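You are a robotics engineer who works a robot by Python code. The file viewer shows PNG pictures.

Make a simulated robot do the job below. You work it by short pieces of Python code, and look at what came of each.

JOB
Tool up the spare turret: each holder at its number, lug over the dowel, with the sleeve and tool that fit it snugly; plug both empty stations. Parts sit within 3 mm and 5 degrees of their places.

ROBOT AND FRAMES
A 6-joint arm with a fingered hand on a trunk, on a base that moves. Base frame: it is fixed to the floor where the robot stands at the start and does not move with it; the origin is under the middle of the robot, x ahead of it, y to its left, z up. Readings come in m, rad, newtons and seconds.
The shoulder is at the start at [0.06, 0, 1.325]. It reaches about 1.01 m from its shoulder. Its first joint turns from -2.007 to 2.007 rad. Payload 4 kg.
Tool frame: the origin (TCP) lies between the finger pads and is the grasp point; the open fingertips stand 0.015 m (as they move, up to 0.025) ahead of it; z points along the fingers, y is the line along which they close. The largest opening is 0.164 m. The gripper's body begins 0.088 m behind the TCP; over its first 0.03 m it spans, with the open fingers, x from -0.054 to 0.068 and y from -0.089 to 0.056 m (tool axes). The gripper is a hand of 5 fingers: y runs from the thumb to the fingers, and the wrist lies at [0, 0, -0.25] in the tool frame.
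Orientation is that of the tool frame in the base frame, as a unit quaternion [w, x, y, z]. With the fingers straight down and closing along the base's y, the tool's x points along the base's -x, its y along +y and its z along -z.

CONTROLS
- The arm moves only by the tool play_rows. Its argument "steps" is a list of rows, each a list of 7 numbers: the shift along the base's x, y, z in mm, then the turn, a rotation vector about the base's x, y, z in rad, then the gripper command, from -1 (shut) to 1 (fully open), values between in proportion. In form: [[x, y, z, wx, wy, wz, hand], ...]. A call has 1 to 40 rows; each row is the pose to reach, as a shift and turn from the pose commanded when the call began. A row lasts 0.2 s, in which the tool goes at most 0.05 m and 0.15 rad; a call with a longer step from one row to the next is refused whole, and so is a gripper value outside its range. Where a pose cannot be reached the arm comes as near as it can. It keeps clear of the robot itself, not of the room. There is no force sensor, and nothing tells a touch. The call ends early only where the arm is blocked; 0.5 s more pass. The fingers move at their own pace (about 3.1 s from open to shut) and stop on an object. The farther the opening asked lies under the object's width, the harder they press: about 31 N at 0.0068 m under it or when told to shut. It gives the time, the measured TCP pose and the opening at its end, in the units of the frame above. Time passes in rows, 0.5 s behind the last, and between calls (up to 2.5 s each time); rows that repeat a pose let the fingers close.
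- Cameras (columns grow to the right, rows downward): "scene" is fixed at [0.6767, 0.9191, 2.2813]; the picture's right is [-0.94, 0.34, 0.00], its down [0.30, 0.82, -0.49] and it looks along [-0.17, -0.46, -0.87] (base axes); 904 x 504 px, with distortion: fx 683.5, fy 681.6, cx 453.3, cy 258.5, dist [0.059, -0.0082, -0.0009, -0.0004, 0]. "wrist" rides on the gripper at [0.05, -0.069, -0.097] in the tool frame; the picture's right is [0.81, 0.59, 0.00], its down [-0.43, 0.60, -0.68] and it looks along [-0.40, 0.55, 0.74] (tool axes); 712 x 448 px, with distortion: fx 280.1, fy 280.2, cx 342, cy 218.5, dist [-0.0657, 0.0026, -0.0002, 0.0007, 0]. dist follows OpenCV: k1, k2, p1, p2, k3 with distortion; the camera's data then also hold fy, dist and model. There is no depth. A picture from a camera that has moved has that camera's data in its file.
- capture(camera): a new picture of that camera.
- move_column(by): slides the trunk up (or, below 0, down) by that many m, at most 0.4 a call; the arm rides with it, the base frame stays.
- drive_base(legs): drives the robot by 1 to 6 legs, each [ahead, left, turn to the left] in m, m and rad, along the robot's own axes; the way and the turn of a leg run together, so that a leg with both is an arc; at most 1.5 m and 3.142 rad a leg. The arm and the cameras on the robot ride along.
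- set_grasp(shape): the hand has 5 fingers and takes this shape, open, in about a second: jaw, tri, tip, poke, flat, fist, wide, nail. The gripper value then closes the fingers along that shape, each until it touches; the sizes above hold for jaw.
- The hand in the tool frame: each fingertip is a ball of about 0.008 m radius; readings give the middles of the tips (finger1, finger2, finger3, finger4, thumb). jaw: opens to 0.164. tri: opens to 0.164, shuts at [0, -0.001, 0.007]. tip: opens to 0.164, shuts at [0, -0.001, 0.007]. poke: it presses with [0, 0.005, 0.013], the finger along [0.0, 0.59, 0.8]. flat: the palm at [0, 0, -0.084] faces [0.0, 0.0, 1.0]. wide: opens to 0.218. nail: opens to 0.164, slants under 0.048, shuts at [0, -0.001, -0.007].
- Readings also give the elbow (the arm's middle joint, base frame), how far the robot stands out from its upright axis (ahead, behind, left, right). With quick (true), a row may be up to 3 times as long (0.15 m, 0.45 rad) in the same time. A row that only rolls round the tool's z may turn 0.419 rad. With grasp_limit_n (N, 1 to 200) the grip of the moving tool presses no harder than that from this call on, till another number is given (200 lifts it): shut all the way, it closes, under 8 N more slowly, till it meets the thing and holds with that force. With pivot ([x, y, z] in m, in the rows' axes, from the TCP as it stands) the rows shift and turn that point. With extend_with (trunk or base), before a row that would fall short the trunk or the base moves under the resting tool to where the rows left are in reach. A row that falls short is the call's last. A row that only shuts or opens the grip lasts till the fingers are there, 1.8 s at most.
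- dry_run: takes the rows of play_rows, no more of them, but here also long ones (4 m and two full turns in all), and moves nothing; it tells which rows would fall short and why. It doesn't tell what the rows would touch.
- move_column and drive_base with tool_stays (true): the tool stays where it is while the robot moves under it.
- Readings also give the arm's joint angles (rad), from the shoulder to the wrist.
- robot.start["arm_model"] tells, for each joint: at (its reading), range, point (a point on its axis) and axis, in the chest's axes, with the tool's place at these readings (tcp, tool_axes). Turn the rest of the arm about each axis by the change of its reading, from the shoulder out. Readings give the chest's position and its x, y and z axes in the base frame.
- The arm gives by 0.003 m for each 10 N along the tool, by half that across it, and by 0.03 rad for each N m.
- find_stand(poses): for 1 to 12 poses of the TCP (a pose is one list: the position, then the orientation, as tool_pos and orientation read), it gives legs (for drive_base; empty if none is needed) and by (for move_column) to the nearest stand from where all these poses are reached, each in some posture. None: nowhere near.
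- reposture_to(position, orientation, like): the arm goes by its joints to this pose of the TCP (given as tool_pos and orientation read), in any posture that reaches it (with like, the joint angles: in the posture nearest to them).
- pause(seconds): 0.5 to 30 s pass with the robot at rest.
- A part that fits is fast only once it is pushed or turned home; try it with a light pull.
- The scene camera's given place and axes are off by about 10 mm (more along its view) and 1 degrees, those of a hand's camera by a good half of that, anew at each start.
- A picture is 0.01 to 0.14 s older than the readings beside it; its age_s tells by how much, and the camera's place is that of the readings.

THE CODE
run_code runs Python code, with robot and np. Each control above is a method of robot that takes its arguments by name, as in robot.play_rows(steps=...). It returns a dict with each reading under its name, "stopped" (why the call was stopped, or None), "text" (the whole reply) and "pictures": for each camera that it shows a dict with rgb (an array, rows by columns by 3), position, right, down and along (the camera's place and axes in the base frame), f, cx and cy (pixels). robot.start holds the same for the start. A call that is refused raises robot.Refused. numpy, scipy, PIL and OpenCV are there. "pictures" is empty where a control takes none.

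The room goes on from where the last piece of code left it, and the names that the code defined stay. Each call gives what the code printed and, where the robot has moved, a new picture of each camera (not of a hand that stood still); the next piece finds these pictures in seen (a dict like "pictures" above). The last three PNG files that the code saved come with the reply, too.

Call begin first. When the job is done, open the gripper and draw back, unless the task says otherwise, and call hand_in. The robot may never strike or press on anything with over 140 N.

Request:
begin()

```text
The code runs in /workdir/runs/start0.
t: 0.0
tool_pos: [0.4163, -0.2732, 1.0595]
orientation: [-0.001, 0.0, 1.0, -0.001]
finger_gap: 0.1639
shape: jaw
fingertips: [[0.0849, -0.028, 0.0074], [0.0529, 0.0731, 0.0072], [-0.052, 0.073, 0.0069], [-0.0851, -0.0277, 0.0072], [0.0003, -0.0904, 0.0065]]
joint angles: [0.653, 0.457, 0.0, 2.093, 0.0, 0.592, -2.224]
elbow: [0.2099, -0.1124, 1.6223]
trunk travel left (down, up): [-0.853, 0.137]
robot x, y, heading: [0.0036, -0.0002, -0.003]
stands out: [0.514, 0.308, 0.308, 0.372]
chest position: [0.0015, 0.0001, 1.3235]
chest axes: [[1.0, 0.0, -0.001], [0.0, 1.0, 0.0002], [0.001, -0.0002, 1.0]]
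at 0 s; pictures: scene, wrist
```

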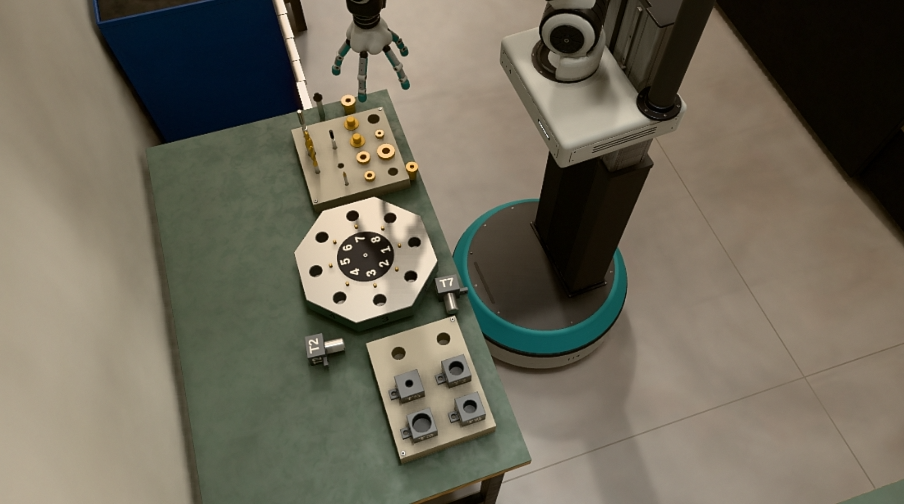

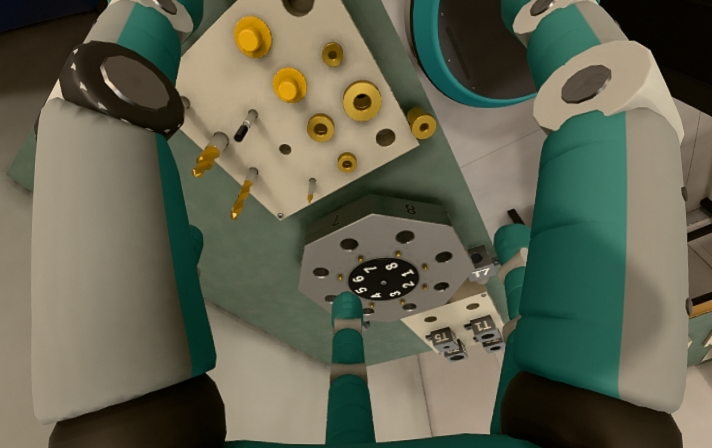

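```python
import cv2, json
from PIL import Image
s=robot.start
for k,v in s.items():
    if k not in('pictures',): print(k, v)
for k,p in s['pictures'].items():
    print(k,{a:(b if a!='rgb' else b.shape) for a,b in p.items()})
def crop(img,box,sc,name):
    x0,y0,x1,y1=box
    c=cv2.resize(img[y0:y1,x0:x1],None,fx=sc,fy=sc,interpolation=cv2.INTER_CUBIC)
    Image.fromarray(c).save(name)
im=s['pictures']['scene']['rgb']
crop(im,(270,70,450,230),6,'a.png')
crop(im,(280,180,490,380),5,'b.png')
crop(im,(340,300,520,480),6,'c.png')
```

```text
stopped None
text t: 0.0
tool_pos: [0.4163, -0.2732, 1.0595]
orientation: [-0.001, 0.0, 1.0, -0.001]
finger_gap: 0.1639
shape: jaw
fingertips: [[0.0849, -0.028, 0.0074], [0.0529, 0.0731, 0.0072], [-0.052, 0.073, 0.0069], [-0.0851, -0.0277, 0.0072], [0.0003, -0.0904, 0.0065]]
joint angles: [0.653, 0.457, 0.0, 2.093, 0.0, 0.592, -2.224]
elbow: [0.2099, -0.1124, 1.6223]
trunk travel left (down, up): [-0.853, 0.137]
robot x, y, heading: [0.0036, -0.0002, -0.003]
stands out: [0.514, 0.308, 0.308, 0.372]
chest position: [0.0015, 0.0001, 1.3235]
chest axes: [[1.0, 0.0, -0.001], [0.0, 1.0, 0.0002], [0.001, -0.0002, 1.0]]
t 0.0
tool_pos [0.4163, -0.2732, 1.0595]
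orientation [-0.001, 0.0, 1.0, -0.001]
finger_gap 0.1639
shape jaw
fingertips [[0.0849, -0.028, 0.0074], [0.0529, 0.0731, 0.0072], [-0.052, 0.073, 0.0069], [-0.0851, -0.0277, 0.0072], [0.0003, -0.0904, 0.0065]]
joint angles [0.653, 0.457, 0.0, 2.093, 0.0, 0.592, -2.224]
elbow [0.2099, -0.1124, 1.6223]
trunk travel left (down, up) [-0.853, 0.137]
robot x, y, heading [0.0036, -0.0002, -0.003]
stands out [0.514, 0.308, 0.308, 0.372]
chest position [0.0015, 0.0001, 1.3235]
chest axes [[1.0, 0.0, -0.001], [0.0, 1.0, 0.0002], [0.001, -0.0002, 1.0]]
arm_model {'at': [0.65345, 0.45658, 0.0, 2.093, -0.00017, 0.59184, -2.22425], 'range': [[-1.95477, 1.95477], [-0.31416, 2.70526], [0.0, 0.0], [0.03491, 2.56563], [-2.86234, 2.86234], [-1.41372, 1.41372], [-3.00197, 3.00197]], 'point': [[0.0587, 0.0003, -0.0996], [0.0586, 0.0003, 0.0004], [0.0956, -0.0281, 0.0954], [0.2096, -0.1155, 0.3], [0.2926, -0.179, 0.2145], [0.4147, -0.2723, -0.0135], [0.4147, -0.2723, -0.0835]], 'axis': [[0.001, -0.0002, -1.0], [0.608, 0.794, 0.0005], [0.0, 0.0, 0.0], [0.608, 0.794, 0.0005], [0.4439, -0.3394, -0.8293], [0.6079, 0.794, 0.0004], [0.001, -0.0003, -1.0]], 'slides': [False, False, False, False, False, False, False], 'tcp': [0.4149, -0.2724, -0.2635], 'tool_axes': [[-1.0, 0.0, -0.001], [0.0, 1.0, -0.0003], [0.001, -0.0003, -1.0]]}
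scene {'position': array([0.6767, 0.9191, 2.2813]), 'right': array([-0.9395,  0.3425,  0.    ]), 'down': array([ 0.2983,  0.8181, -0.4917]), 'along': array([-0.1684, -0.462 , -0.8708]), 'f': 683.5, 'cx': 453.3, 'cy': 258.5, 'fy': 681.6, 'dist': array([ 0.059 , -0.0082, -0.0009, -0.0004,  0.    ]), 'model': 'radial', 'age_s': 0.096, 'rgb': (504, 904, 3)}
wrist {'position': array([ 0.3669, -0.3423,  1.1553]), 'right': array([-0.8088,  0.588 ,  0.0018]), 'down': array([0.4338, 0.5947, 0.6768]), 'along': array([ 0.3969,  0.5483, -0.7361]), 'f': 280.1, 'cx': 342.0, 'cy': 218.5, 'fy': 280.2, 'dist': array([-0.0657,  0.0026, -0.0002,  0.0007,  0.    ]), 'model': 'radial', 'age_s': 0.044, 'rgb': (448, 712, 3)}
at 0 s; pictures: a.png, b.png, c.png
```

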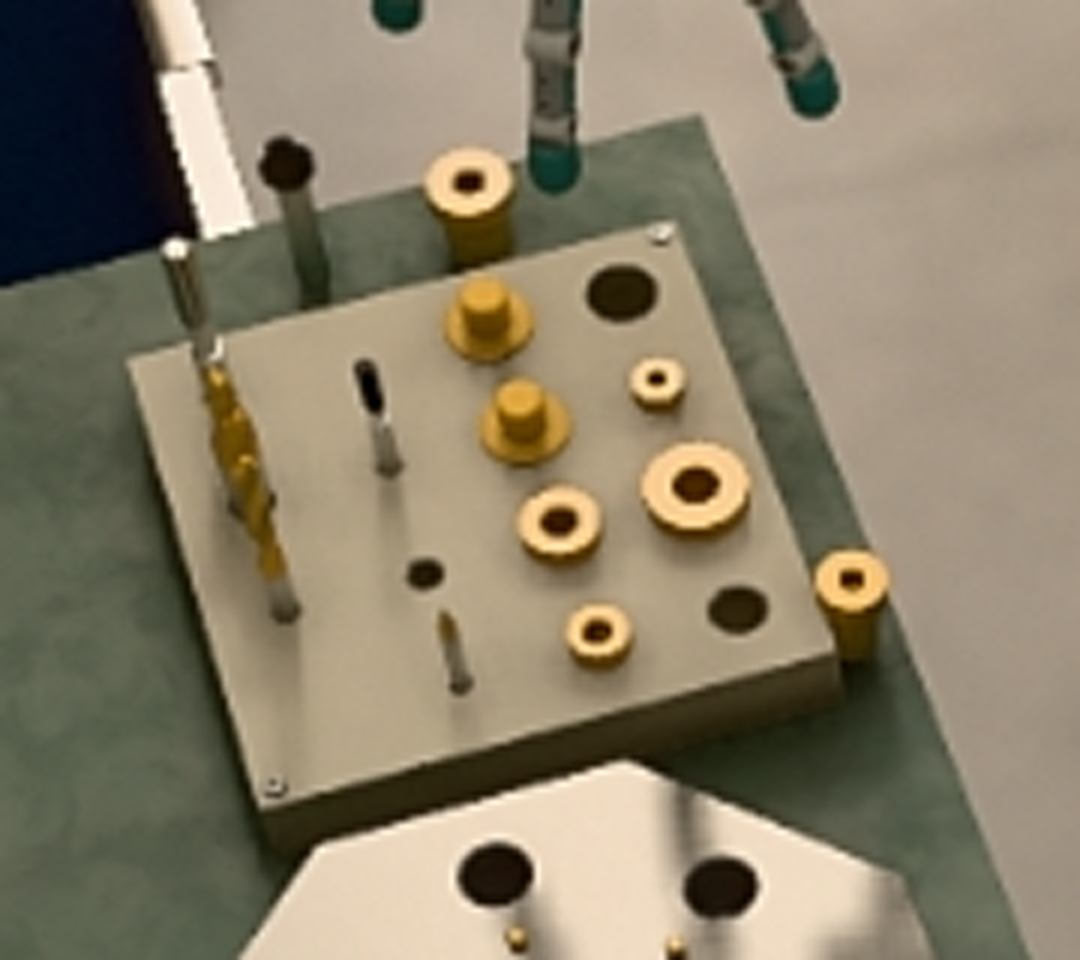

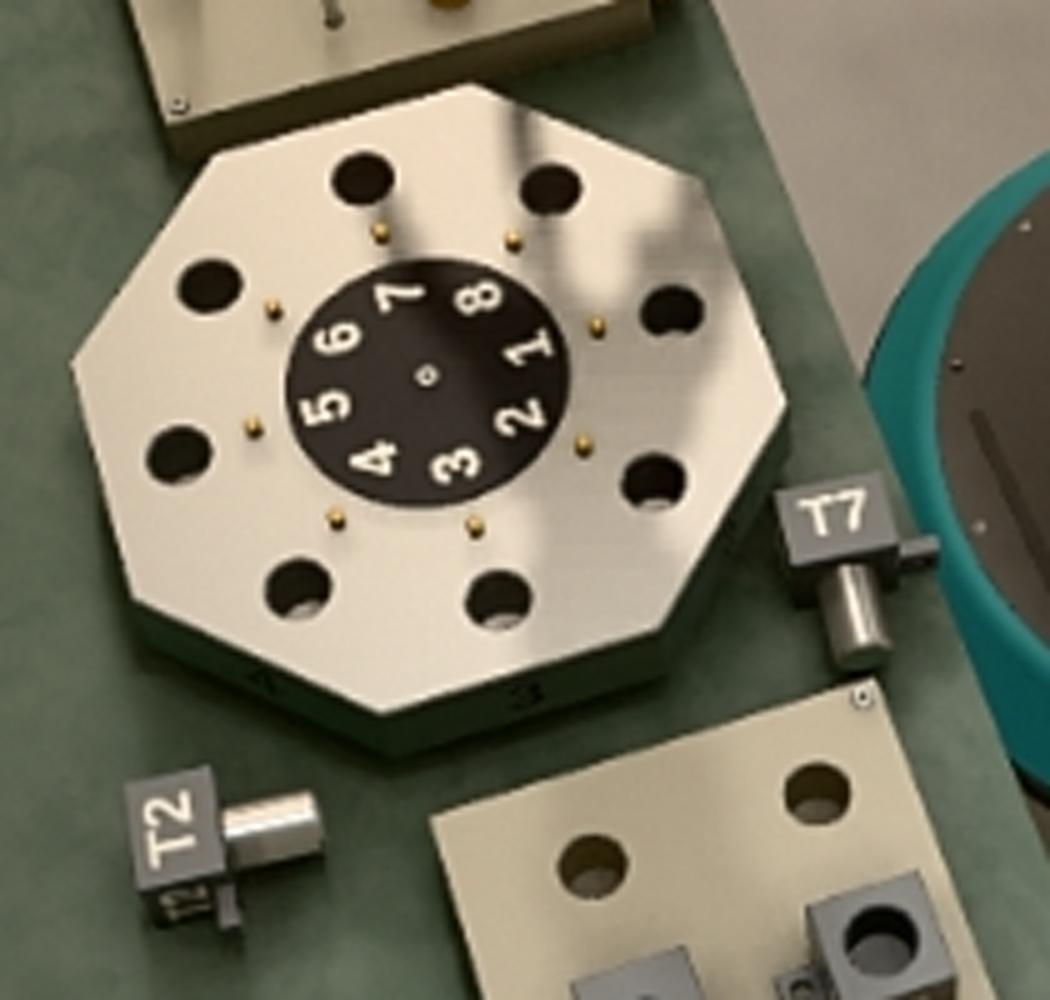

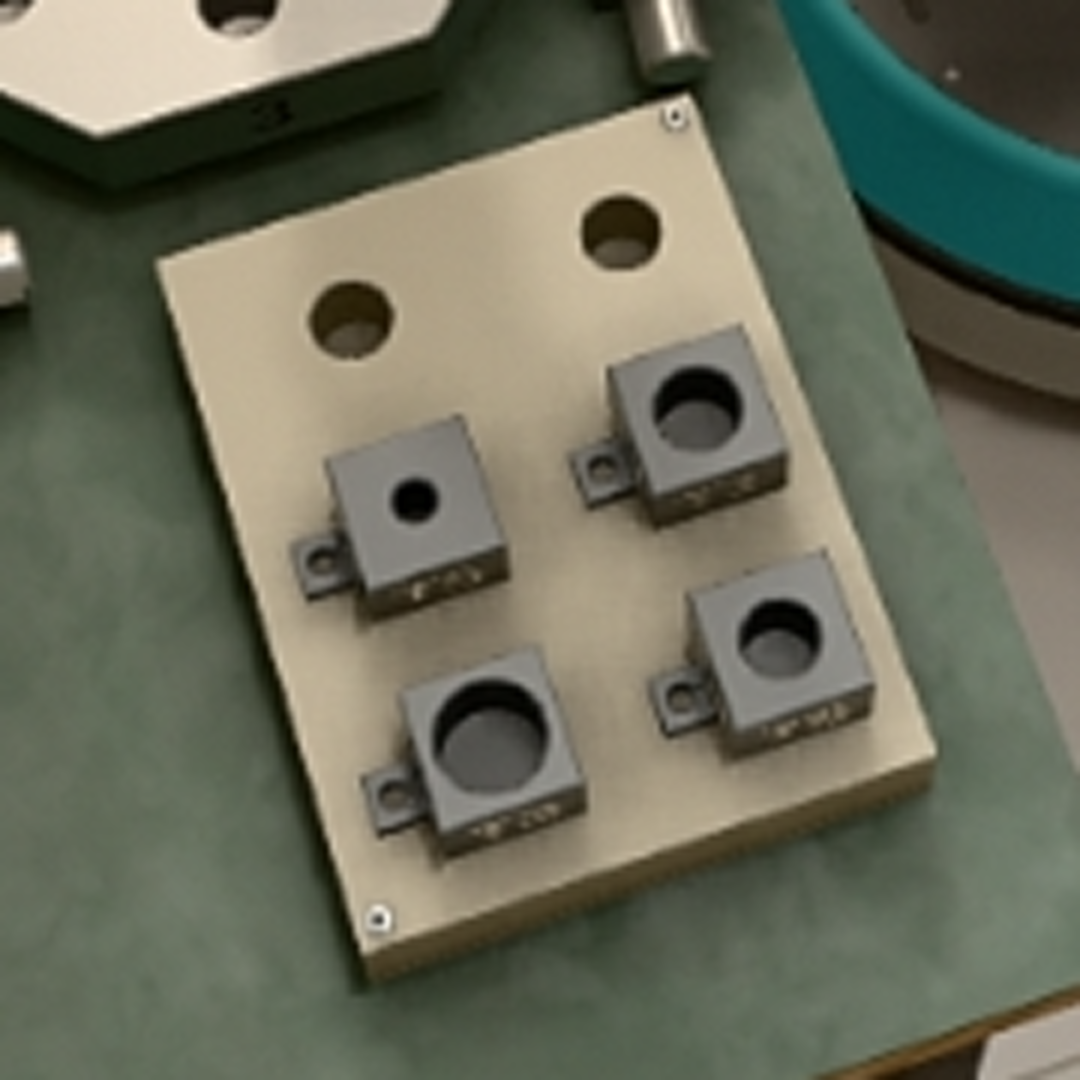

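```python
from scipy.spatial.transform import Rotation as Rot
from scipy.optimize import least_squares
np.set_printoptions(precision=4,suppress=True,linewidth=160)
def camR(p): return np.array([p['right'],p['down'],p['along']]).T
def Kof(p): return np.array([[p['f'],0,p['cx']],[0,p['fy'],p['cy']],[0,0,1.]])
def undist(p,uv):
    uv=np.array(uv,float).reshape(-1,2)
    xd=(uv[:,0]-p['cx'])/p['f']; yd=(uv[:,1]-p['cy'])/p['fy']
    k1,k2,p1,p2,k3=p['dist']; x=xd.copy(); y=yd.copy()
    for i in range(40):
        r2=x*x+y*y; f=1+k1*r2+k2*r2*r2+k3*r2**3
        x=(xd-2*p1*x*y-p2*(r2+2*x*x))/f; y=(yd-p1*(r2+2*y*y)-2*p2*x*y)/f
    return np.c_[x,y,np.ones(len(x))]
def ray(p,uv):
    d=undist(p,uv)@camR(p).T
    return d/np.linalg.norm(d,axis=1,keepdims=True)
def proj(p,X):
    X=np.array(X,float).reshape(-1,3)
    c=(X-p['position'])@camR(p); x=c[:,0]/c[:,2]; y=c[:,1]/c[:,2]
    k1,k2,p1,p2,k3=p['dist']; r2=x*x+y*y; f=1+k1*r2+k2*r2*r2+k3*r2**3
    return np.c_[p['f']*(x*f+2*p1*x*y+p2*(r2+2*x*x))+p['cx'],p['fy']*(y*f+p1*(r2+2*y*y)+2*p2*x*y)+p['cy']]
def onz(p,uv,z):
    d=ray(p,uv); t=(z-p['position'][2])/d[:,2]
    return p['position']+d*t[:,None]
def tri(obs):
    A=np.zeros((3,3));b=np.zeros(3)
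    for p,uv in obs:
        d=ray(p,uv)[0]; M=np.eye(3)-np.outer(d,d); A+=M; b+=M@p['position']
    X=np.linalg.solve(A,b)
    return X,[np.round(proj(p,X)[0]-uv,1) for p,uv in obs]
S0=s['pictures']['scene'];W0=s['pictures']['wrist']
for n,a,b in [('ctr',(365.5,255),(383,282.5)),('h7',(352.5,215.5),(349,244)),('h8',(390,217.5),(405,236.5)),('h1',(414.3,242),(444,257)),('rackhole',(393,171.5),(385.5,137)),('rackhole2',(340.8,165.5),(285,149)),('screw',(315.8,201),(280.5,215.5))]:
    print(n,tri([(S0,a),(W0,b)]))
crop(W0['rgb'],(150,0,540,380),3,'a.png')
```

```text
ctr (array([0.5843, 0.0765, 0.8388]), [array([4.7, 0.3]), array([-5.5,  1.6])])
h7 (array([ 0.5806, -0.048 ,  0.8308]), [array([5.2, 0.8]), array([-7.2,  2.3])])
h8 (array([ 0.4928, -0.0109,  0.8337]), [array([ 5.4, -0.2]), array([-7.8,  2.3])])
h1 (array([0.4589, 0.0774, 0.8352]), [array([ 5.1, -0.7]), array([-7. ,  1.8])])
rackhole (array([ 0.4358, -0.1691,  0.8014]), [array([ 5.6, -0.4]), array([-10.4,   3.9])])
rackhole2 (array([ 0.5631, -0.2359,  0.7935]), [array([5.4, 1.5]), array([-9.8,  2.8])])
screw (array([ 0.6574, -0.146 ,  0.7945]), [array([4.8, 1.7]), array([-7.1,  2.1])])
at 0 s; pictures: a.png
```

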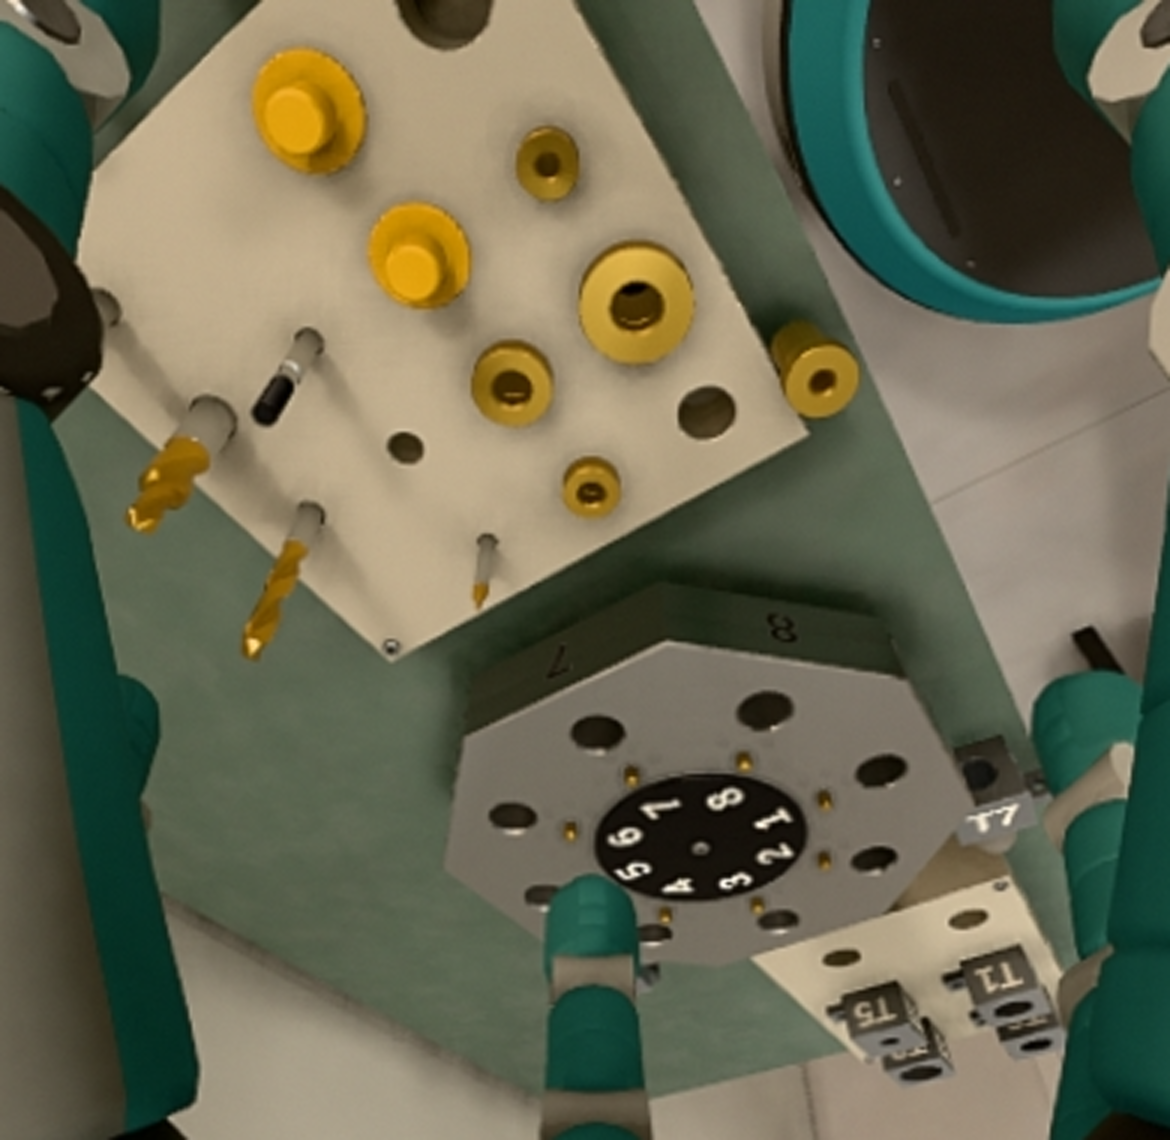

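```python
import pickle
def q2R(q): return Rot.from_quat([q[1],q[2],q[3],q[0]])
def R2q(R):
    q=R.as_quat(); return [q[3],q[0],q[1],q[2]]
R0=Rot.from_matrix(np.diag([-1.,1,-1]))
def Rz(a): return Rot.from_rotvec([0,0,a])
def down(psi): return Rz(psi)*R0
class St: pass
st=St(); st.p=np.array(s['tool_pos']); st.R=q2R(s['orientation']); st.g=1.0; st.last=s
def upd(r):
    st.last=r; st.mp=np.array(r['tool_pos']); st.mR=q2R(r['orientation'])
upd(s)
def mkrows(wps,step=0.04,astep=0.12):
    rows=[]; p=st.p.copy(); R=st.R
    for w in wps:
        p1=np.array(w[0],float); R1=w[1] if w[1] is not None else R; g=w[2] if len(w)>2 and w[2] is not None else st.g
        sp=w[3] if len(w)>3 else step
        rv=(R1*R.inv()).as_rotvec()
        n=max(1,int(np.ceil(np.linalg.norm(p1-p)/sp)),int(np.ceil(np.linalg.norm(rv)/astep)))
        for i in range(1,n+1):
            rows.append((p+(p1-p)*i/n,Rot.from_rotvec(rv*i/n)*R,g))
        p=p1;R=R1
    return rows
def rel(rows): return [[*map(float,(a-st.p)*1000),*map(float,(b*st.R.inv()).as_rotvec()),float(g)] for a,b,g in rows]
def play(rows,quiet=False,**kw):
    while rows:
        ch=rows[:40]; 
        # keep relative rotation below pi
        for i,(a,b,g) in enumerate(ch):
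            if (b*st.R.inv()).magnitude()>2.8: ch=ch[:i];break
        rows=rows[len(ch):]
        r=robot.play_rows(steps=rel(ch),**kw); upd(r)
        st.p,st.R,st.g=ch[-1][0].copy(),ch[-1][1],ch[-1][2]
        if r['stopped']:
            print('STOPPED',r['stopped'],r['text']); st.p=st.mp.copy(); st.R=st.mR; raise RuntimeError('stopped')
    if not quiet: rep()
    return r
def rep():
    r=st.last
    print('t',r['t'],'pos',st.mp,'err mm',np.round((st.mp-st.p)*1000,1),'rot',np.round((st.mR*st.R.inv()).as_rotvec(),4),'gap',r['finger_gap'],'q',r['joint angles'])
def go(p,R=None,g=None,step=0.04,astep=0.12,**kw): return play(mkrows([(p,R,g)],step,astep),**kw)
def dry(wps):
    r=robot.dry_run(steps=rel([(np.array(a,float),b,st.g) for a,b in wps])); print(r['text'])
shots=[]
def shot(name=None,cam='wrist'):
    r=robot.capture(camera=cam); p=dict(r['pictures'][cam]); 
    if 'tool_pos' in r: upd(r)
    p['tp']=st.mp.copy(); p['tR']=st.mR; p['cp']=st.p.copy(); p['cR']=st.R; p['tips']=st.last['fingertips']; p['gap']=st.last['finger_gap']; p['q']=st.last['joint angles']; p['cam']=cam
    shots.append(p); p['id']=len(shots)-1
    if name: Image.fromarray(p['rgb']).save(name)
    return p
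r=robot.set_grasp(shape='wide'); print(r['text'])
r=go([0.48,-0.03,1.06],down(0)); print(r['text']); print(r.keys(), r['pictures'].keys())
r=robot.capture(camera='wrist'); print(r['text'])
p=shot()
```

```text
t: 0.9
tool_pos: [0.4165, -0.2731, 1.0597]
orientation: [-0.001, 0.0, 1.0, -0.001]
finger_gap: 0.2169
shape: wide
fingertips: [[0.1114, -0.0358, -0.0108], [0.0686, 0.0952, -0.0111], [-0.0684, 0.0943, -0.0109], [-0.1106, -0.0363, -0.0108], [0.0003, -0.1164, -0.0136]]
joint angles: [0.653, 0.457, 0.0, 2.093, -0.002, 0.593, -2.224]
elbow: [0.2099, -0.1124, 1.6223]
trunk travel left (down, up): [-0.853, 0.137]
robot x, y, heading: [0.0036, -0.0002, -0.003]
stands out: [0.542, 0.308, 0.308, 0.399]
chest position: [0.0015, 0.0001, 1.3235]
chest axes: [[1.0, 0.0, -0.001], [0.0, 1.0, 0.0002], [0.001, -0.0002, 1.0]]
t 3.4 pos [ 0.4803 -0.0287  1.0604] err mm [0.3 1.3 0.4] rot [-0.002  0.002  0.   ] gap 0.2174 q [0.07, 0.401, 0.0, 2.183, 0.0, 0.559, -1.642]
t: 3.4
tool_pos: [0.4803, -0.0287, 1.0604]
orientation: [-0.001, 0.0, 1.0, -0.001]
finger_gap: 0.2174
shape: wide
fingertips: [[0.1114, -0.0358, -0.0108], [0.0706, 0.0962, -0.0112], [-0.0696, 0.0966, -0.0117], [-0.1106, -0.0363, -0.0108], [0.0003, -0.1164, -0.0136]]
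joint angles: [0.07, 0.401, 0.0, 2.183, 0.0, 0.559, -1.642]
elbow: [0.2344, -0.012, 1.6328]
joints allow a turn about the tool's z of: [4.538, -1.222]
trunk travel left (down, up): [-0.853, 0.137]
robot x, y, heading: [0.0036, -0.0002, -0.003]
stands out: [0.605, 0.308, 0.308, 0.308]
chest position: [0.0022, 0.0005, 1.3255]
chest axes: [[1.0, 0.0, -0.0013], [0.0, 1.0, -0.0007], [0.0013, 0.0007, 1.0]]
dict_keys(['stopped', 'text', 't', 'tool_pos', 'orientation', 'finger_gap', 'shape', 'fingertips', 'joint angles', 'elbow', "joints allow a turn about the tool's z of", 'trunk travel left (down, up)', 'robot x, y, heading', 'stands out', 'chest position', 'chest axes', 'pictures']) dict_keys([])
taken
at 3 s; pictures: scene, wrist
```

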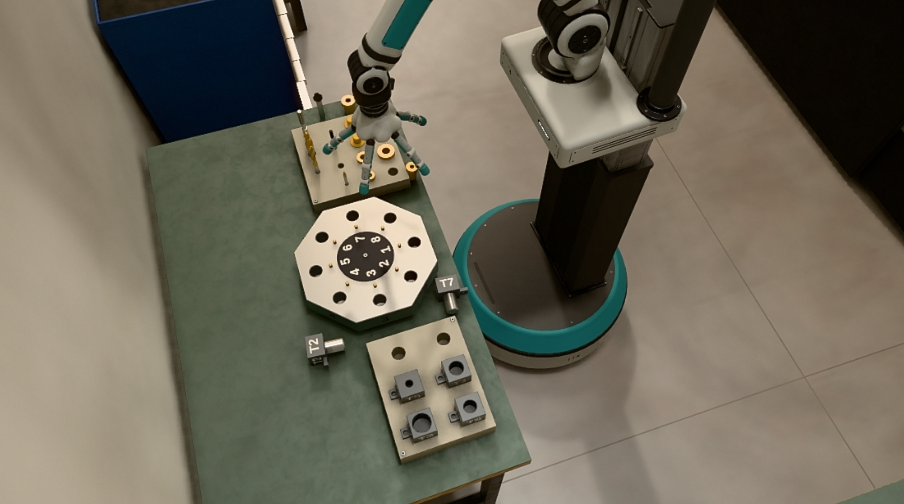

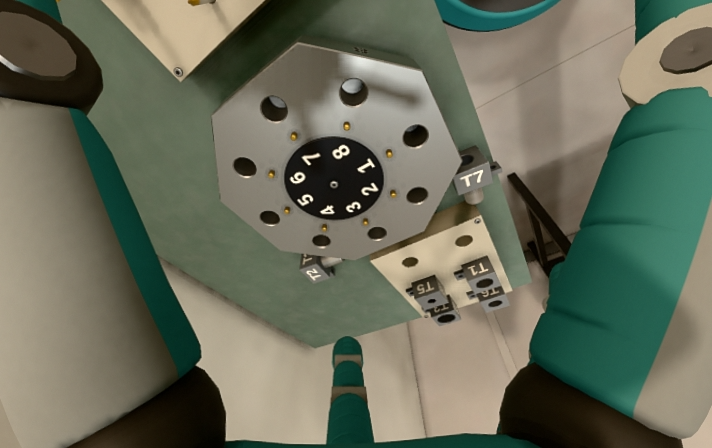

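```python
# nominal mount from the picture data
p=shots[0]
print(p['tR'].inv().apply(p['position']-p['tp']), p['tR'].inv().as_matrix()@camR(p))
CAMP=np.array([0.05,-0.069,-0.097])
al=-CAMP/np.linalg.norm(CAMP)
al=np.array([-0.3976,0.5473,0.7365]); al/=np.linalg.norm(al)
rt=np.array([0.809,0.588,0]); rt-=al*(rt@al); rt/=np.linalg.norm(rt); dn=np.cross(al,rt)
CAMR=np.array([rt,dn,al]).T; print(CAMR)
def lookpose(T,dist,psi,tilt,off=(0,0)):
    R=down(psi)*Rot.from_rotvec(rt*tilt)
    d=np.array([off[0],off[1],1.]); d/=np.linalg.norm(d)
    c=np.array(T)-dist*R.apply(CAMR@d)
    return c-R.apply(CAMP),R
def lowest(p,R):
    t=np.array(st.last['fingertips']); return (p+R.apply(t))[:,2].min()-0.008
TC=np.array([0.584,0.077,0.83])
for t in (0.4,-0.4): 
    p,R=lookpose(TC,0.3,0,t); print(t,R.apply(al),p,lowest(p,R))
```

```text
[ 0.0497 -0.0691 -0.0966] [[ 0.8092 -0.433  -0.3972]
 [ 0.5875  0.594   0.5493]
 [-0.0021 -0.6779  0.7352]]
[[ 0.809  -0.433  -0.3976]
 [ 0.5878  0.5957  0.5473]
 [-0.0001 -0.6765  0.7365]]
0.4 [ 0.1976  0.2721 -0.9418] [0.5486 0.0284 0.99  ] 0.9464166737378383
-0.4 [ 0.5348  0.7361 -0.4149] [ 0.4918 -0.0497  0.8983] 0.8634834887653904
at 3 s; pictures: none, as the robot has not moved
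```

```python
def mosaic(ps,name,cols=3,sc=0.75):
    ims=[]
    for p in ps:
        im=cv2.resize(p['rgb'],None,fx=sc,fy=sc,interpolation=cv2.INTER_AREA).copy(); cv2.putText(im,str(p['id']),(5,25),0,0.9,(255,0,0),2); ims.append(im)
    while len(ims)%cols: ims.append(ims[0]*0)
    Image.fromarray(np.vstack([np.hstack(ims[i:i+cols]) for i in range(0,len(ims),cols)])).save(name)
n0=len(shots)
for psi,tilt,dist,off in [(0.6,0.4,0.31,(0,0)),(0,0.2,0.33,(0,-0.2)),(-0.6,0.55,0.30,(0,0.1)),(-1.2,0.3,0.32,(0.1,-0.1)),(-1.8,0.0,0.34,(0,-0.25)),(-2.4,0.4,0.30,(0,0)),(-3.0,0.1,0.33,(0,-0.15)),(-3.6,0.35,0.32,(-0.1,0)),(-4.1,0.0,0.34,(0,-0.2))]:
    p,R=lookpose(TC,dist,psi,tilt,off)
    lo=lowest(p,R)
    if lo<0.94: p[2]+=0.94-lo
    go(p,R); shot()
mosaic(shots[n0:],'a.png')
```

```text
t 5.1 pos [0.5831 0.0145 1.0002] err mm [1.  1.  0.8] rot [-0.0017 -0.0001  0.0028] gap 0.2174 q [-0.208, 0.785, 0.0, 1.768, -0.574, 0.771, -1.511]
t 6.9 pos [0.5566 0.039  1.0295] err mm [0.6 0.4 1. ] rot [0.0017 0.0009 0.0038] gap 0.2174 q [-0.147, 0.684, 0.0, 1.806, -0.195, 0.801, -1.283]
t 8.6 pos [0.5237 0.0559 1.0014] err mm [0.6 0.5 1.1] rot [-0.     -0.0004  0.0031] gap 0.2174 q [-0.168, 0.93, 0.0, 1.525, -0.098, 1.229, -0.747]
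t 10.3 pos [0.5236 0.0609 1.0127] err mm [0.3 0.6 0.7] rot [-0.0029 -0.0021  0.0035] gap 0.2174 q [-0.079, 0.738, 0.0, 1.782, 0.122, 0.904, -0.384]
t 12.0 pos [0.5339 0.1381 1.0322] err mm [0.3 2.7 0.5] rot [-0.0031 -0.0025 -0.0018] gap 0.2174 q [-0.281, 0.595, 0.0, 1.948, -0.005, 0.595, 0.517]
t 13.7 pos [0.5781 0.1369 0.99  ] err mm [ 0.8  0.1 -0. ] rot [-0.009  -0.0002  0.0014] gap 0.2174 q [-0.079, 0.796, 0.0, 1.784, 0.651, 0.686, 0.37]
t 15.3 pos [0.623  0.1508 1.0156] err mm [0.9 1.9 0.1] rot [-0.0033  0.0045  0.0048] gap 0.2174 q [-0.227, 0.771, 0.0, 1.669, 0.124, 0.642, 1.555]
t 16.9 pos [0.6659 0.0839 1.0049] err mm [0.5 0.2 1.1] rot [-0.0064  0.0006  0.0029] gap 0.2174 q [-0.082, 0.757, 0.0, 1.789, 0.461, 0.298, 1.688]
t 18.7 pos [0.6754 0.0762 1.026 ] err mm [0.2 0.7 2.4] rot [-0.0053  0.0028  0.0007] gap 0.2174 q [-0.122, 0.869, 0.0, 1.447, 0.0, 0.826, 2.651]
at 19 s; pictures: scene, wrist, a.png
```

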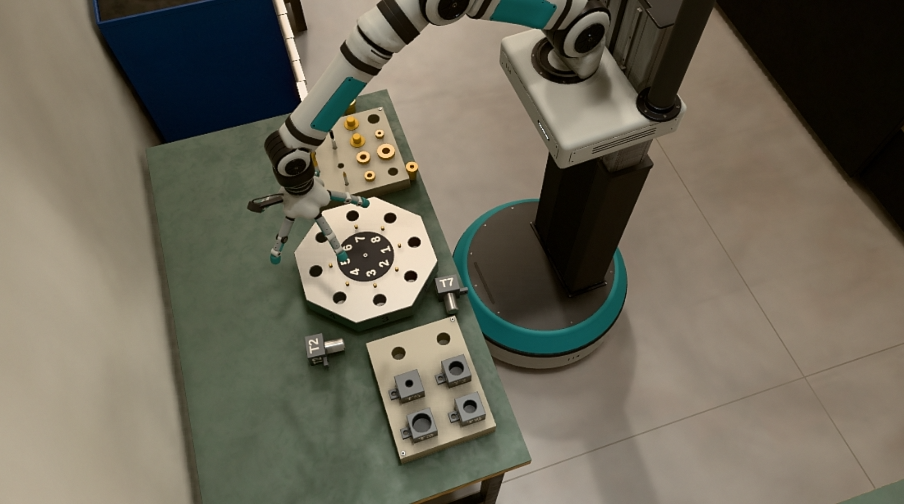

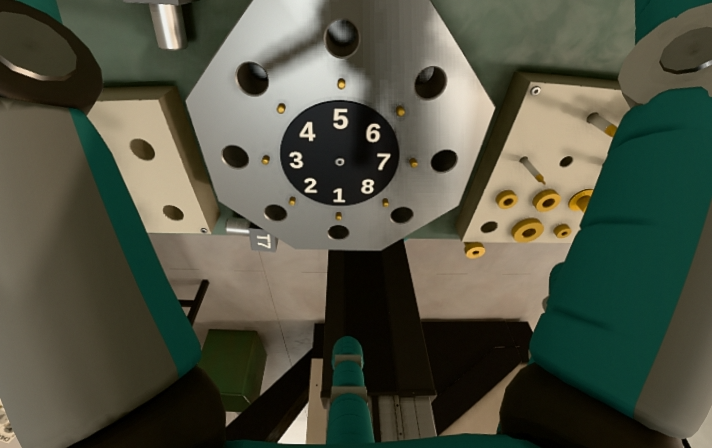

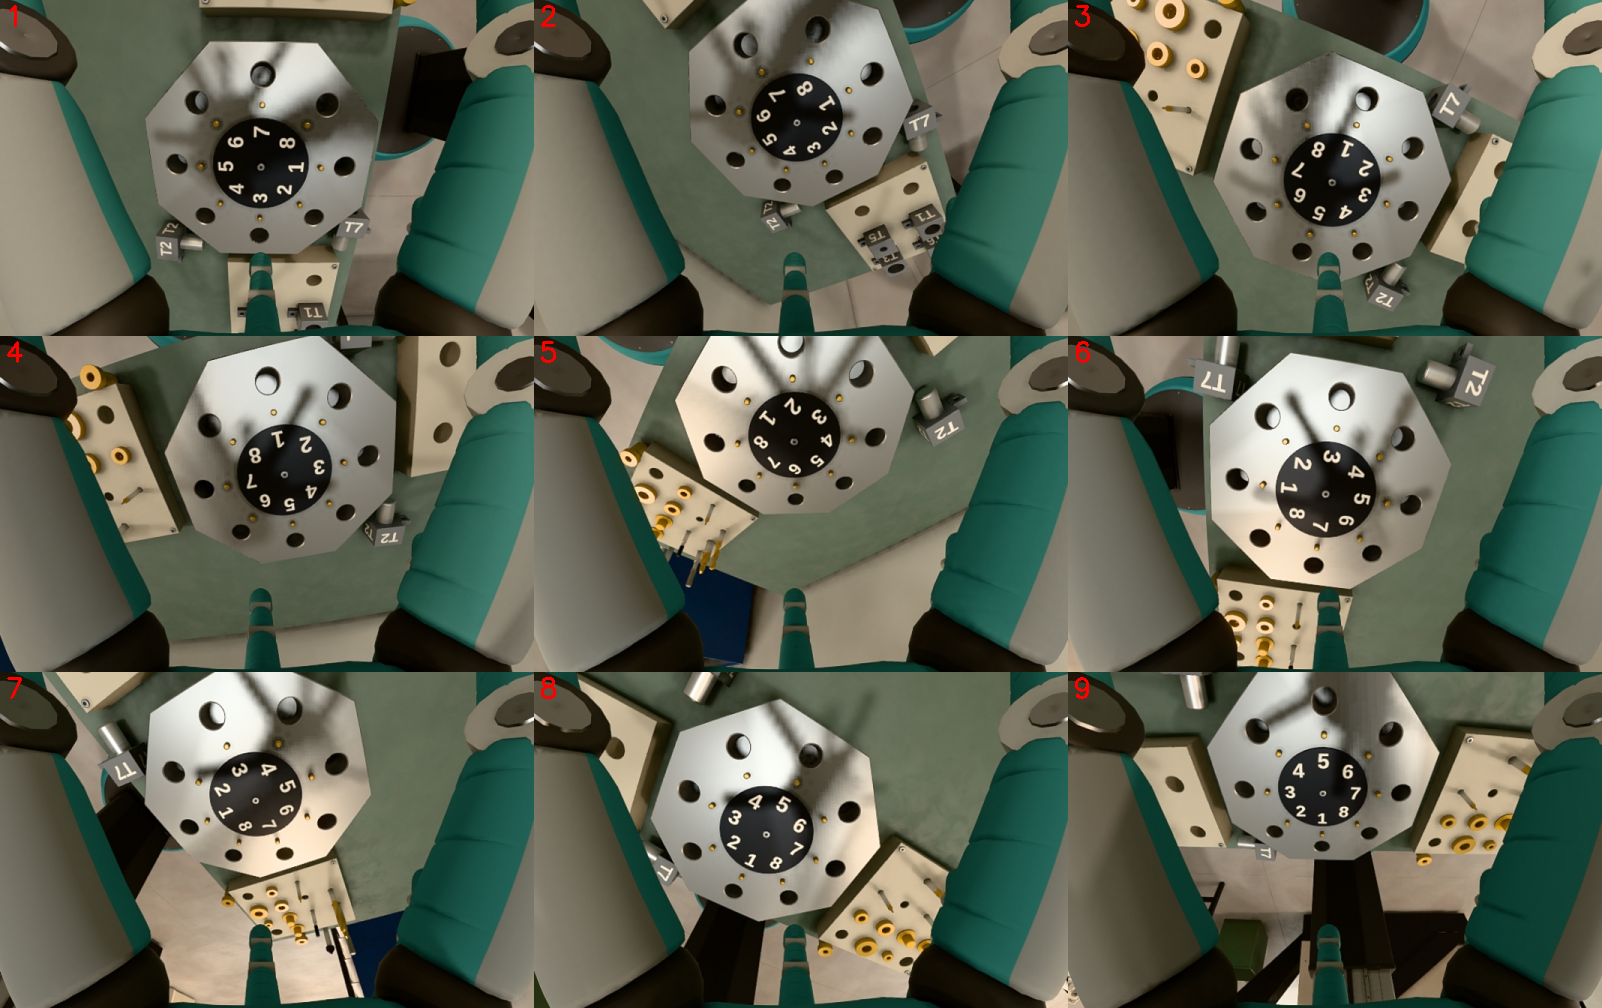

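```python
from scipy.ndimage import map_coordinates, gaussian_filter
print(seen['wrist']['position']-shots[-1]['position'], seen['wrist']['along']-shots[-1]['along'])
def orth(M):
    u,_,vt=np.linalg.svd(M); return u@vt
def cal(p,m=None):
    """picture with corrected camera pose; m = [dpos(3) in camera axes, rotvec(3) in camera axes]"""
    if m is None: m=MW if p.get('cam','wrist')=='wrist' else MS
    q=dict(p); R=orth(camR(p)); q['position']=p['position']+R@m[:3]
    R2=R@Rot.from_rotvec(m[3:6]).as_matrix(); q['right'],q['down'],q['along']=R2.T
    return q
pts={1:{0:(261.5,167),7:(263,74),1:(344,166),3:(259,235),5:(176,163)},2:{0:(796.5,122.5)},3:{0:(1332,183),1:(1366,98),3:(1408,211),5:(1302,251),7:(1251,148)},
4:{0:(284.5,474.5)},5:{0:(794.5,441.5)},6:{0:(1326,494),3:(1341,396),5:(1411,504),7:(1313,565),1:(1238,479)},7:{0:(255.5,800.5)},
8:{0:(766.5,834.5),4:(738,745),6:(849,811),8:(783,895),2:(678,846)},9:{0:(1322.5,793),5:(1324,700),7:(1401,792),1:(1322,846),3:(1244,789)}}
def stn(T,k,r=None):
    a=T[3]-(k-1)*np.pi/4; r=T[4] if r is None else r
    return np.array([T[0]+r*np.cos(a),T[1]+r*np.sin(a),T[2]])
def res(x):
    o=[]
    for i,d in pts.items():
        c=cal(shots[i],x[:6])
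        for k,uv in d.items():
            uv=np.array([uv[0]%534,uv[1]%336])/0.75-0.33
            X=x[6:9] if k==0 else stn(x[6:],k)
            o+=list(proj(c,X)[0]-uv)
    return np.array(o)
f=least_squares(res,[0,0,0,0,0,0,0.584,0.077,0.83,np.pi,0.12],x_scale=0.01)
print(f.x,np.std(f.fun)); MW=f.x[:6].copy(); T=f.x[6:].copy()
```

```text
[0. 0. 0.] [0. 0. 0.]
[-0.0117  0.0043  0.0119 -0.0127  0.0301 -0.0267  0.5822  0.0842  0.8406  3.1266  0.1181] 2.64429312983609
at 19 s; pictures: none, as the robot has not moved
```

```python
print(f.fun.reshape(-1,2).round(1).tolist())
print([p['age_s'] for p in shots])
def circ(c,r,n=40,ax=None):
    a=np.arange(n)*2*np.pi/n
    if ax is None: u,v=np.array([1.,0,0]),np.array([0,1.,0])
    else:
        ax=np.array(ax,float);ax/=np.linalg.norm(ax); u=np.cross(ax,[0.3,1,0.1]);u/=np.linalg.norm(u); v=np.cross(ax,u)
    P=np.array(c)+r*(np.outer(np.cos(a),u)+np.outer(np.sin(a),v)); Tn=np.outer(-np.sin(a),u)+np.outer(np.cos(a),v)
    return P,Tn
def seg(a,b,n=10,m=0.08):
    a=np.array(a,float);b=np.array(b,float); t=np.linspace(m,1-m,n)[:,None]; d=(b-a)/np.linalg.norm(b-a)
    return a+(b-a)*t,np.tile(d,(n,1))
def cat(L): return np.vstack([l[0] for l in L]),np.vstack([l[1] for l in L])
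def over(c,P,name=None,box=None,sc=3,col=(255,0,0),im=None):
    if box is None: box=(0,0,c['rgb'].shape[1],c['rgb'].shape[0])
    x0,y0,x1,y1=[int(v) for v in box]
    if im is None:
        pad=cv2.copyMakeBorder(c['rgb'],300,300,300,300,cv2.BORDER_CONSTANT)
        im=cv2.resize(pad[y0+300:y1+300,x0+300:x1+300],None,fx=sc,fy=sc,interpolation=cv2.INTER_CUBIC).copy()
    if P is not None and len(P):
        uv=proj(c,P) if np.shape(P)[1]==3 else P
        for u,v in uv:
            if abs(u)<3000 and abs(v)<3000: cv2.circle(im,(int(round(((u-x0+0.5)*sc-0.5)*8)),int(round(((v-y0+0.5)*sc-0.5)*8))),8,col,-1,cv2.LINE_AA,3)
    if name: Image.fromarray(im).save(name)
    return im
def turm(T):
    L=[circ(T[:3],T[6],60)]+[circ(stn(T,k),T[5],24) for k in range(1,9)]
    for k in range(8):
        r=T[7]/np.cos(np.pi/8); L.append(seg(stn(T,k+0.5,r),stn(T,k+1.5,r),12))
    return cat(L)
T=np.r_[T[:5],0.015,0.063,0.158]
ims=[over(cal(shots[i]),turm(T)[0],box=(150,0,550,400),sc=2) for i in (1,3,6,9)]
Image.fromarray(np.vstack([np.hstack(ims[:2]),np.hstack(ims[2:])])).save('a.png')
```

```text
[[-1.9, -0.8], [0.2, 1.2], [-0.9, 2.3], [-1.6, 0.8], [-1.3, 2.5], [1.2, -2.5], [-0.9, -2.4], [1.5, 0.4], [-1.5, -0.5], [-2.1, 1.4], [-2.8, 0.9], [0.5, -1.4], [0.3, -1.4], [-0.0, -3.0], [3.1, -2.1], [0.1, 1.1], [0.1, -0.5], [-3.3, -1.2], [1.2, -2.0], [-2.6, -3.5], [-2.6, -1.2], [-1.8, 0.7], [4.0, 2.4], [13.3, 6.5], [-0.2, -2.2], [2.3, 1.9], [-1.3, 2.7], [-2.1, 0.2], [-1.1, 0.5]]
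[0.041, 0.033, 0.032, 0.03, 0.029, 0.027, 0.026, 0.025, 0.057, 0.055]
at 19 s; pictures: a.png
```

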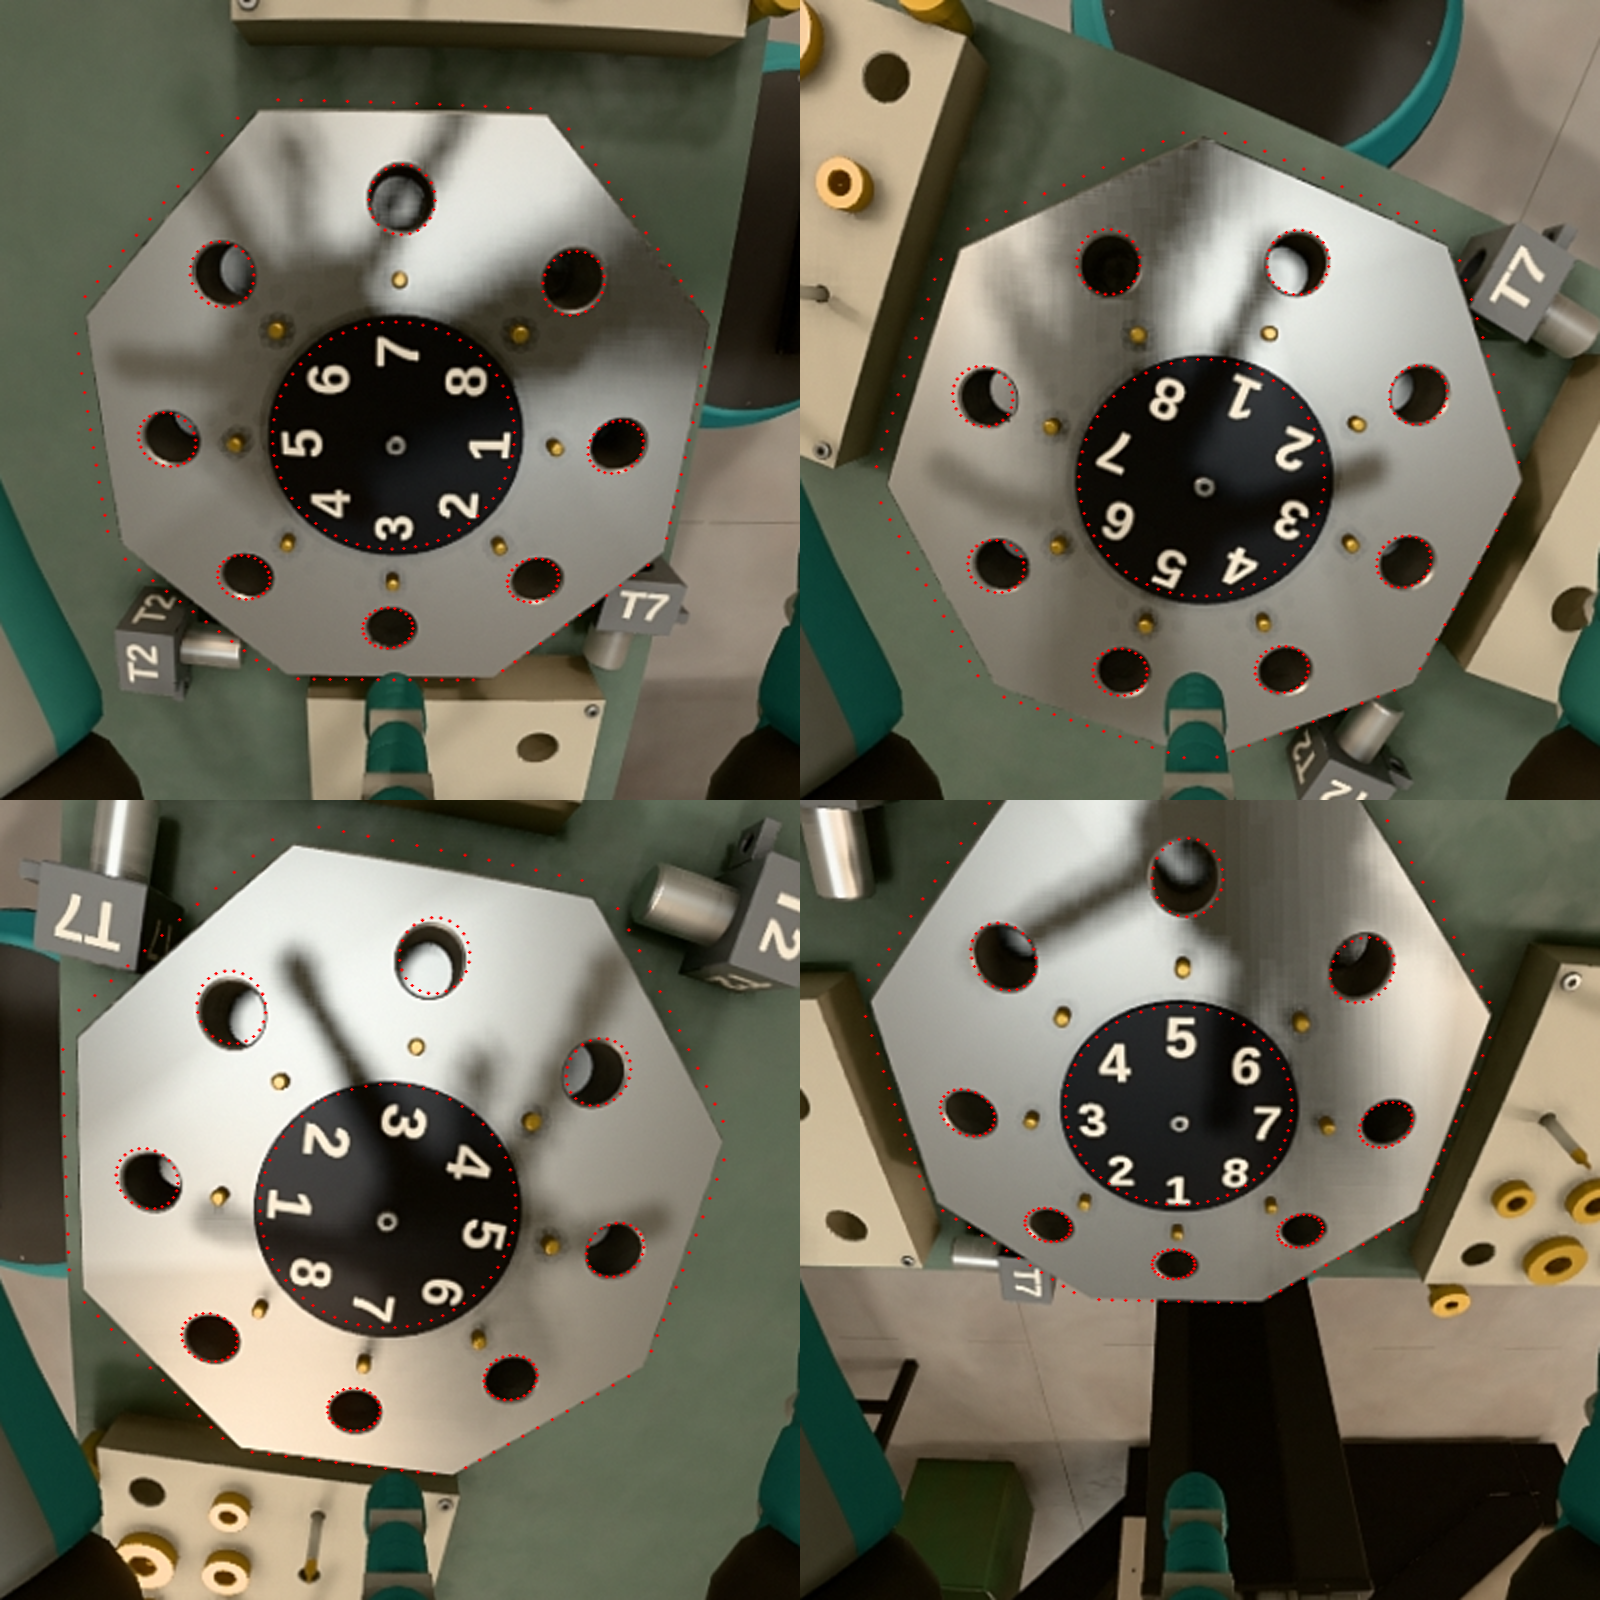

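```python
f=least_squares(res,f.x,x_scale=0.01,loss='cauchy'); print(f.x); MW=f.x[:6].copy(); T=np.r_[f.x[6:],0.015,0.065,0.153]
def fimg(c):
    if '_f' not in c:
        c['_f']=gaussian_filter(c['rgb'].astype(np.float32),(0.6,0.6,0))
    return c['_f']
def findedges(c,P,Tn,w=4,thr=6,pol=0):
    """returns idx, edge pixel, normal"""
    im=fimg(c); H,W=im.shape[:2]
    uv=proj(c,P); t=proj(c,P+Tn*1e-4)-uv; t/=np.linalg.norm(t,axis=1,keepdims=True)+1e-12; n=np.c_[-t[:,1],t[:,0]]
    ss=np.arange(-w-1,w+1.001,0.25)
    Q=uv[:,None,:]+n[:,None,:]*ss[None,:,None]
    V=np.stack([map_coordinates(im[...,k],[Q[...,1],Q[...,0]],order=1,mode='nearest') for k in range(3)],-1)
    D=V[:,4:]-V[:,:-4]; G=np.sqrt((D**2).mean(-1)); s2=ss[2:-2]
    if pol: G=G*(np.sign(D.sum(-1))==pol)
    Gw=G*np.exp(-0.5*(s2/(w*1.0))**2)
    j=Gw.argmax(1); idx=[];off=[]
    for i in range(len(P)):
        k=j[i]
        if not(w<uv[i,0]<W-w and w<uv[i,1]<H-w): continue
        lo,hi=max(0,k-4),min(len(s2),k+5)
        k=lo+G[i,lo:hi].argmax()
        if k<2 or k>len(s2)-3 or G[i,k]<thr: continue
        lo,hi=max(0,k-6),min(len(s2),k+7); g=np.clip(G[i,lo:hi]-0.6*G[i,k],0,None)
        idx.append(i); off.append((g*s2[lo:hi]).sum()/g.sum())
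    idx=np.array(idx,int); off=np.array(off)
    return idx,uv[idx]+n[idx]*off[:,None],n[idx]
for p in shots: fimg(p)
def perturb(c,d):
    q=dict(c); R=camR(c); q['position']=c['position']+d[:3]; R2=Rot.from_rotvec(d[3:6]).as_matrix()@R; q['right'],q['down'],q['along']=R2.T; return q
ids=list(range(0,10)); D=np.zeros((len(ids),6))
for w in (6,4,2.5,2):
    E=[findedges(perturb(cal(shots[i]),D[j]),*turm(T),w=w) for j,i in enumerate(ids)]
    def r2(x):
        P=turm(x[6:14])[0]; o=[]
        for j,i in enumerate(ids):
            d=x[14+6*j:20+6*j]; c=perturb(cal(shots[i],x[:6]),d); idx,e,n=E[j]
            r=((proj(c,P[idx])-e)*n).sum(1)/0.4
            o+=[np.sign(r)*np.sqrt(2*np.log1p(r*r/2)),d[:3]/0.0004,d[3:]/0.001]
        return np.concatenate(o)
    f=least_squares(r2,np.r_[MW,T,D.ravel()],x_scale=0.001,max_nfev=30)
    MW=f.x[:6];T=f.x[6:14];D=f.x[14:].reshape(-1,6); print(w,MW,T,np.median(abs(f.fun))*0.4)
print(D*1000)
```

```text
[-0.0019  0.0045  0.0051 -0.0015 -0.0056 -0.0039  0.5825  0.0839  0.8296  3.1059  0.124 ]
6 [-0.0029  0.004   0.0072  0.0031 -0.0032 -0.0017] [0.5815 0.084  0.8258 3.1026 0.1245 0.0156 0.0698 0.1634] 0.34790822166666513
4 [-0.0024  0.0046  0.007   0.0054 -0.0049 -0.0004] [0.5815 0.0839 0.826  3.1007 0.1245 0.0157 0.0702 0.1631] 0.291376554878022
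2.5 [-0.0025  0.0046  0.0069  0.0053 -0.0049 -0.0002] [0.5815 0.0839 0.8259 3.1006 0.1245 0.0157 0.0703 0.1631] 0.2956008780554072
2 [-0.0025  0.0046  0.0069  0.0053 -0.0049 -0.0003] [0.5815 0.0839 0.8259 3.1007 0.1245 0.0157 0.0703 0.1631] 0.2949957254255307
[[ 0.1494  0.2147 -0.4324 -0.6411  0.0039  0.5668]
 [-0.2057  1.0998 -0.416  -0.4075  1.0698 -0.0324]
 [-0.2621  0.1652  0.285  -0.3777  1.0288  1.0638]
 [-0.3736  0.0547  0.2851 -0.791   0.1033 -0.6361]
 [-0.2806 -0.5765 -0.0282 -1.6593  0.7218  0.0249]
 [-0.3156 -0.6663 -0.5494 -1.0694 -0.9839 -0.8791]
 [-0.2818  0.4592 -0.0535  1.1856 -0.7983 -0.4919]
 [ 0.3698 -0.6896  0.0385 -0.9945 -0.6658 -0.3312]
 [ 0.2949 -0.2025  0.161   0.1788  0.6256  0.1853]
 [ 0.9066  0.1437  0.7105  0.7153  1.0942  0.4794]]
at 19 s; pictures: none, as the robot has not moved
```

```python
def settle(t=0.5): upd(robot.pause(seconds=t))
_shot=shot
def shot(name=None,cam='wrist',wait=0.5):
    if wait: settle(wait)
    p=_shot(name,cam); fimg(p); return p
c=cal(shots[0]); print(onz(c,[(410,262),(464,241),(431,298),(446,318),(484,283),(495,304)],0.80))
def survey(L,zmin):
    n0=len(shots)
    for Tg,psi,tilt,dist,off in L:
        p,R=lookpose(Tg,dist,psi,tilt,off); lo=lowest(p,R)
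        if lo<zmin: p[2]+=zmin-lo
        go(p,R,quiet=True); shot()
    rep(); return shots[n0:]
HR=np.array([0.54,0.43,0.82]); 
ps=survey([((0.71,0.27,0.80),-4.0,0.2,0.22,(0,-0.1)),((0.71,0.27,0.80),-2.6,0.3,0.22,(0,-0.1)),(HR,-3.6,0.2,0.27,(0,-0.1)),(HR,-2.4,0.5,0.27,(0,0)),(HR,-1.0,0.45,0.27,(0,-0.1)),(HR,0.5,0.3,0.27,(0,-0.1))],0.90)
mosaic(ps,'a.png',cols=2,sc=1)
```

```text
[[0.5874 0.3426 0.8   ]
 [0.4772 0.3476 0.8   ]
 [0.6079 0.4928 0.8   ]
 [0.6157 0.6067 0.8   ]
 [0.4875 0.5088 0.8   ]
 [0.492  0.6168 0.8   ]]
t 36.9 pos [0.535  0.3938 0.957 ] err mm [-0.   1.6  0.6] rot [-0.0012  0.0032 -0.0017] gap 0.2174 q [-0.764, 1.152, 0.0, 1.131, -0.206, 1.103, -1.19]
at 37 s; pictures: scene, wrist, a.png
```

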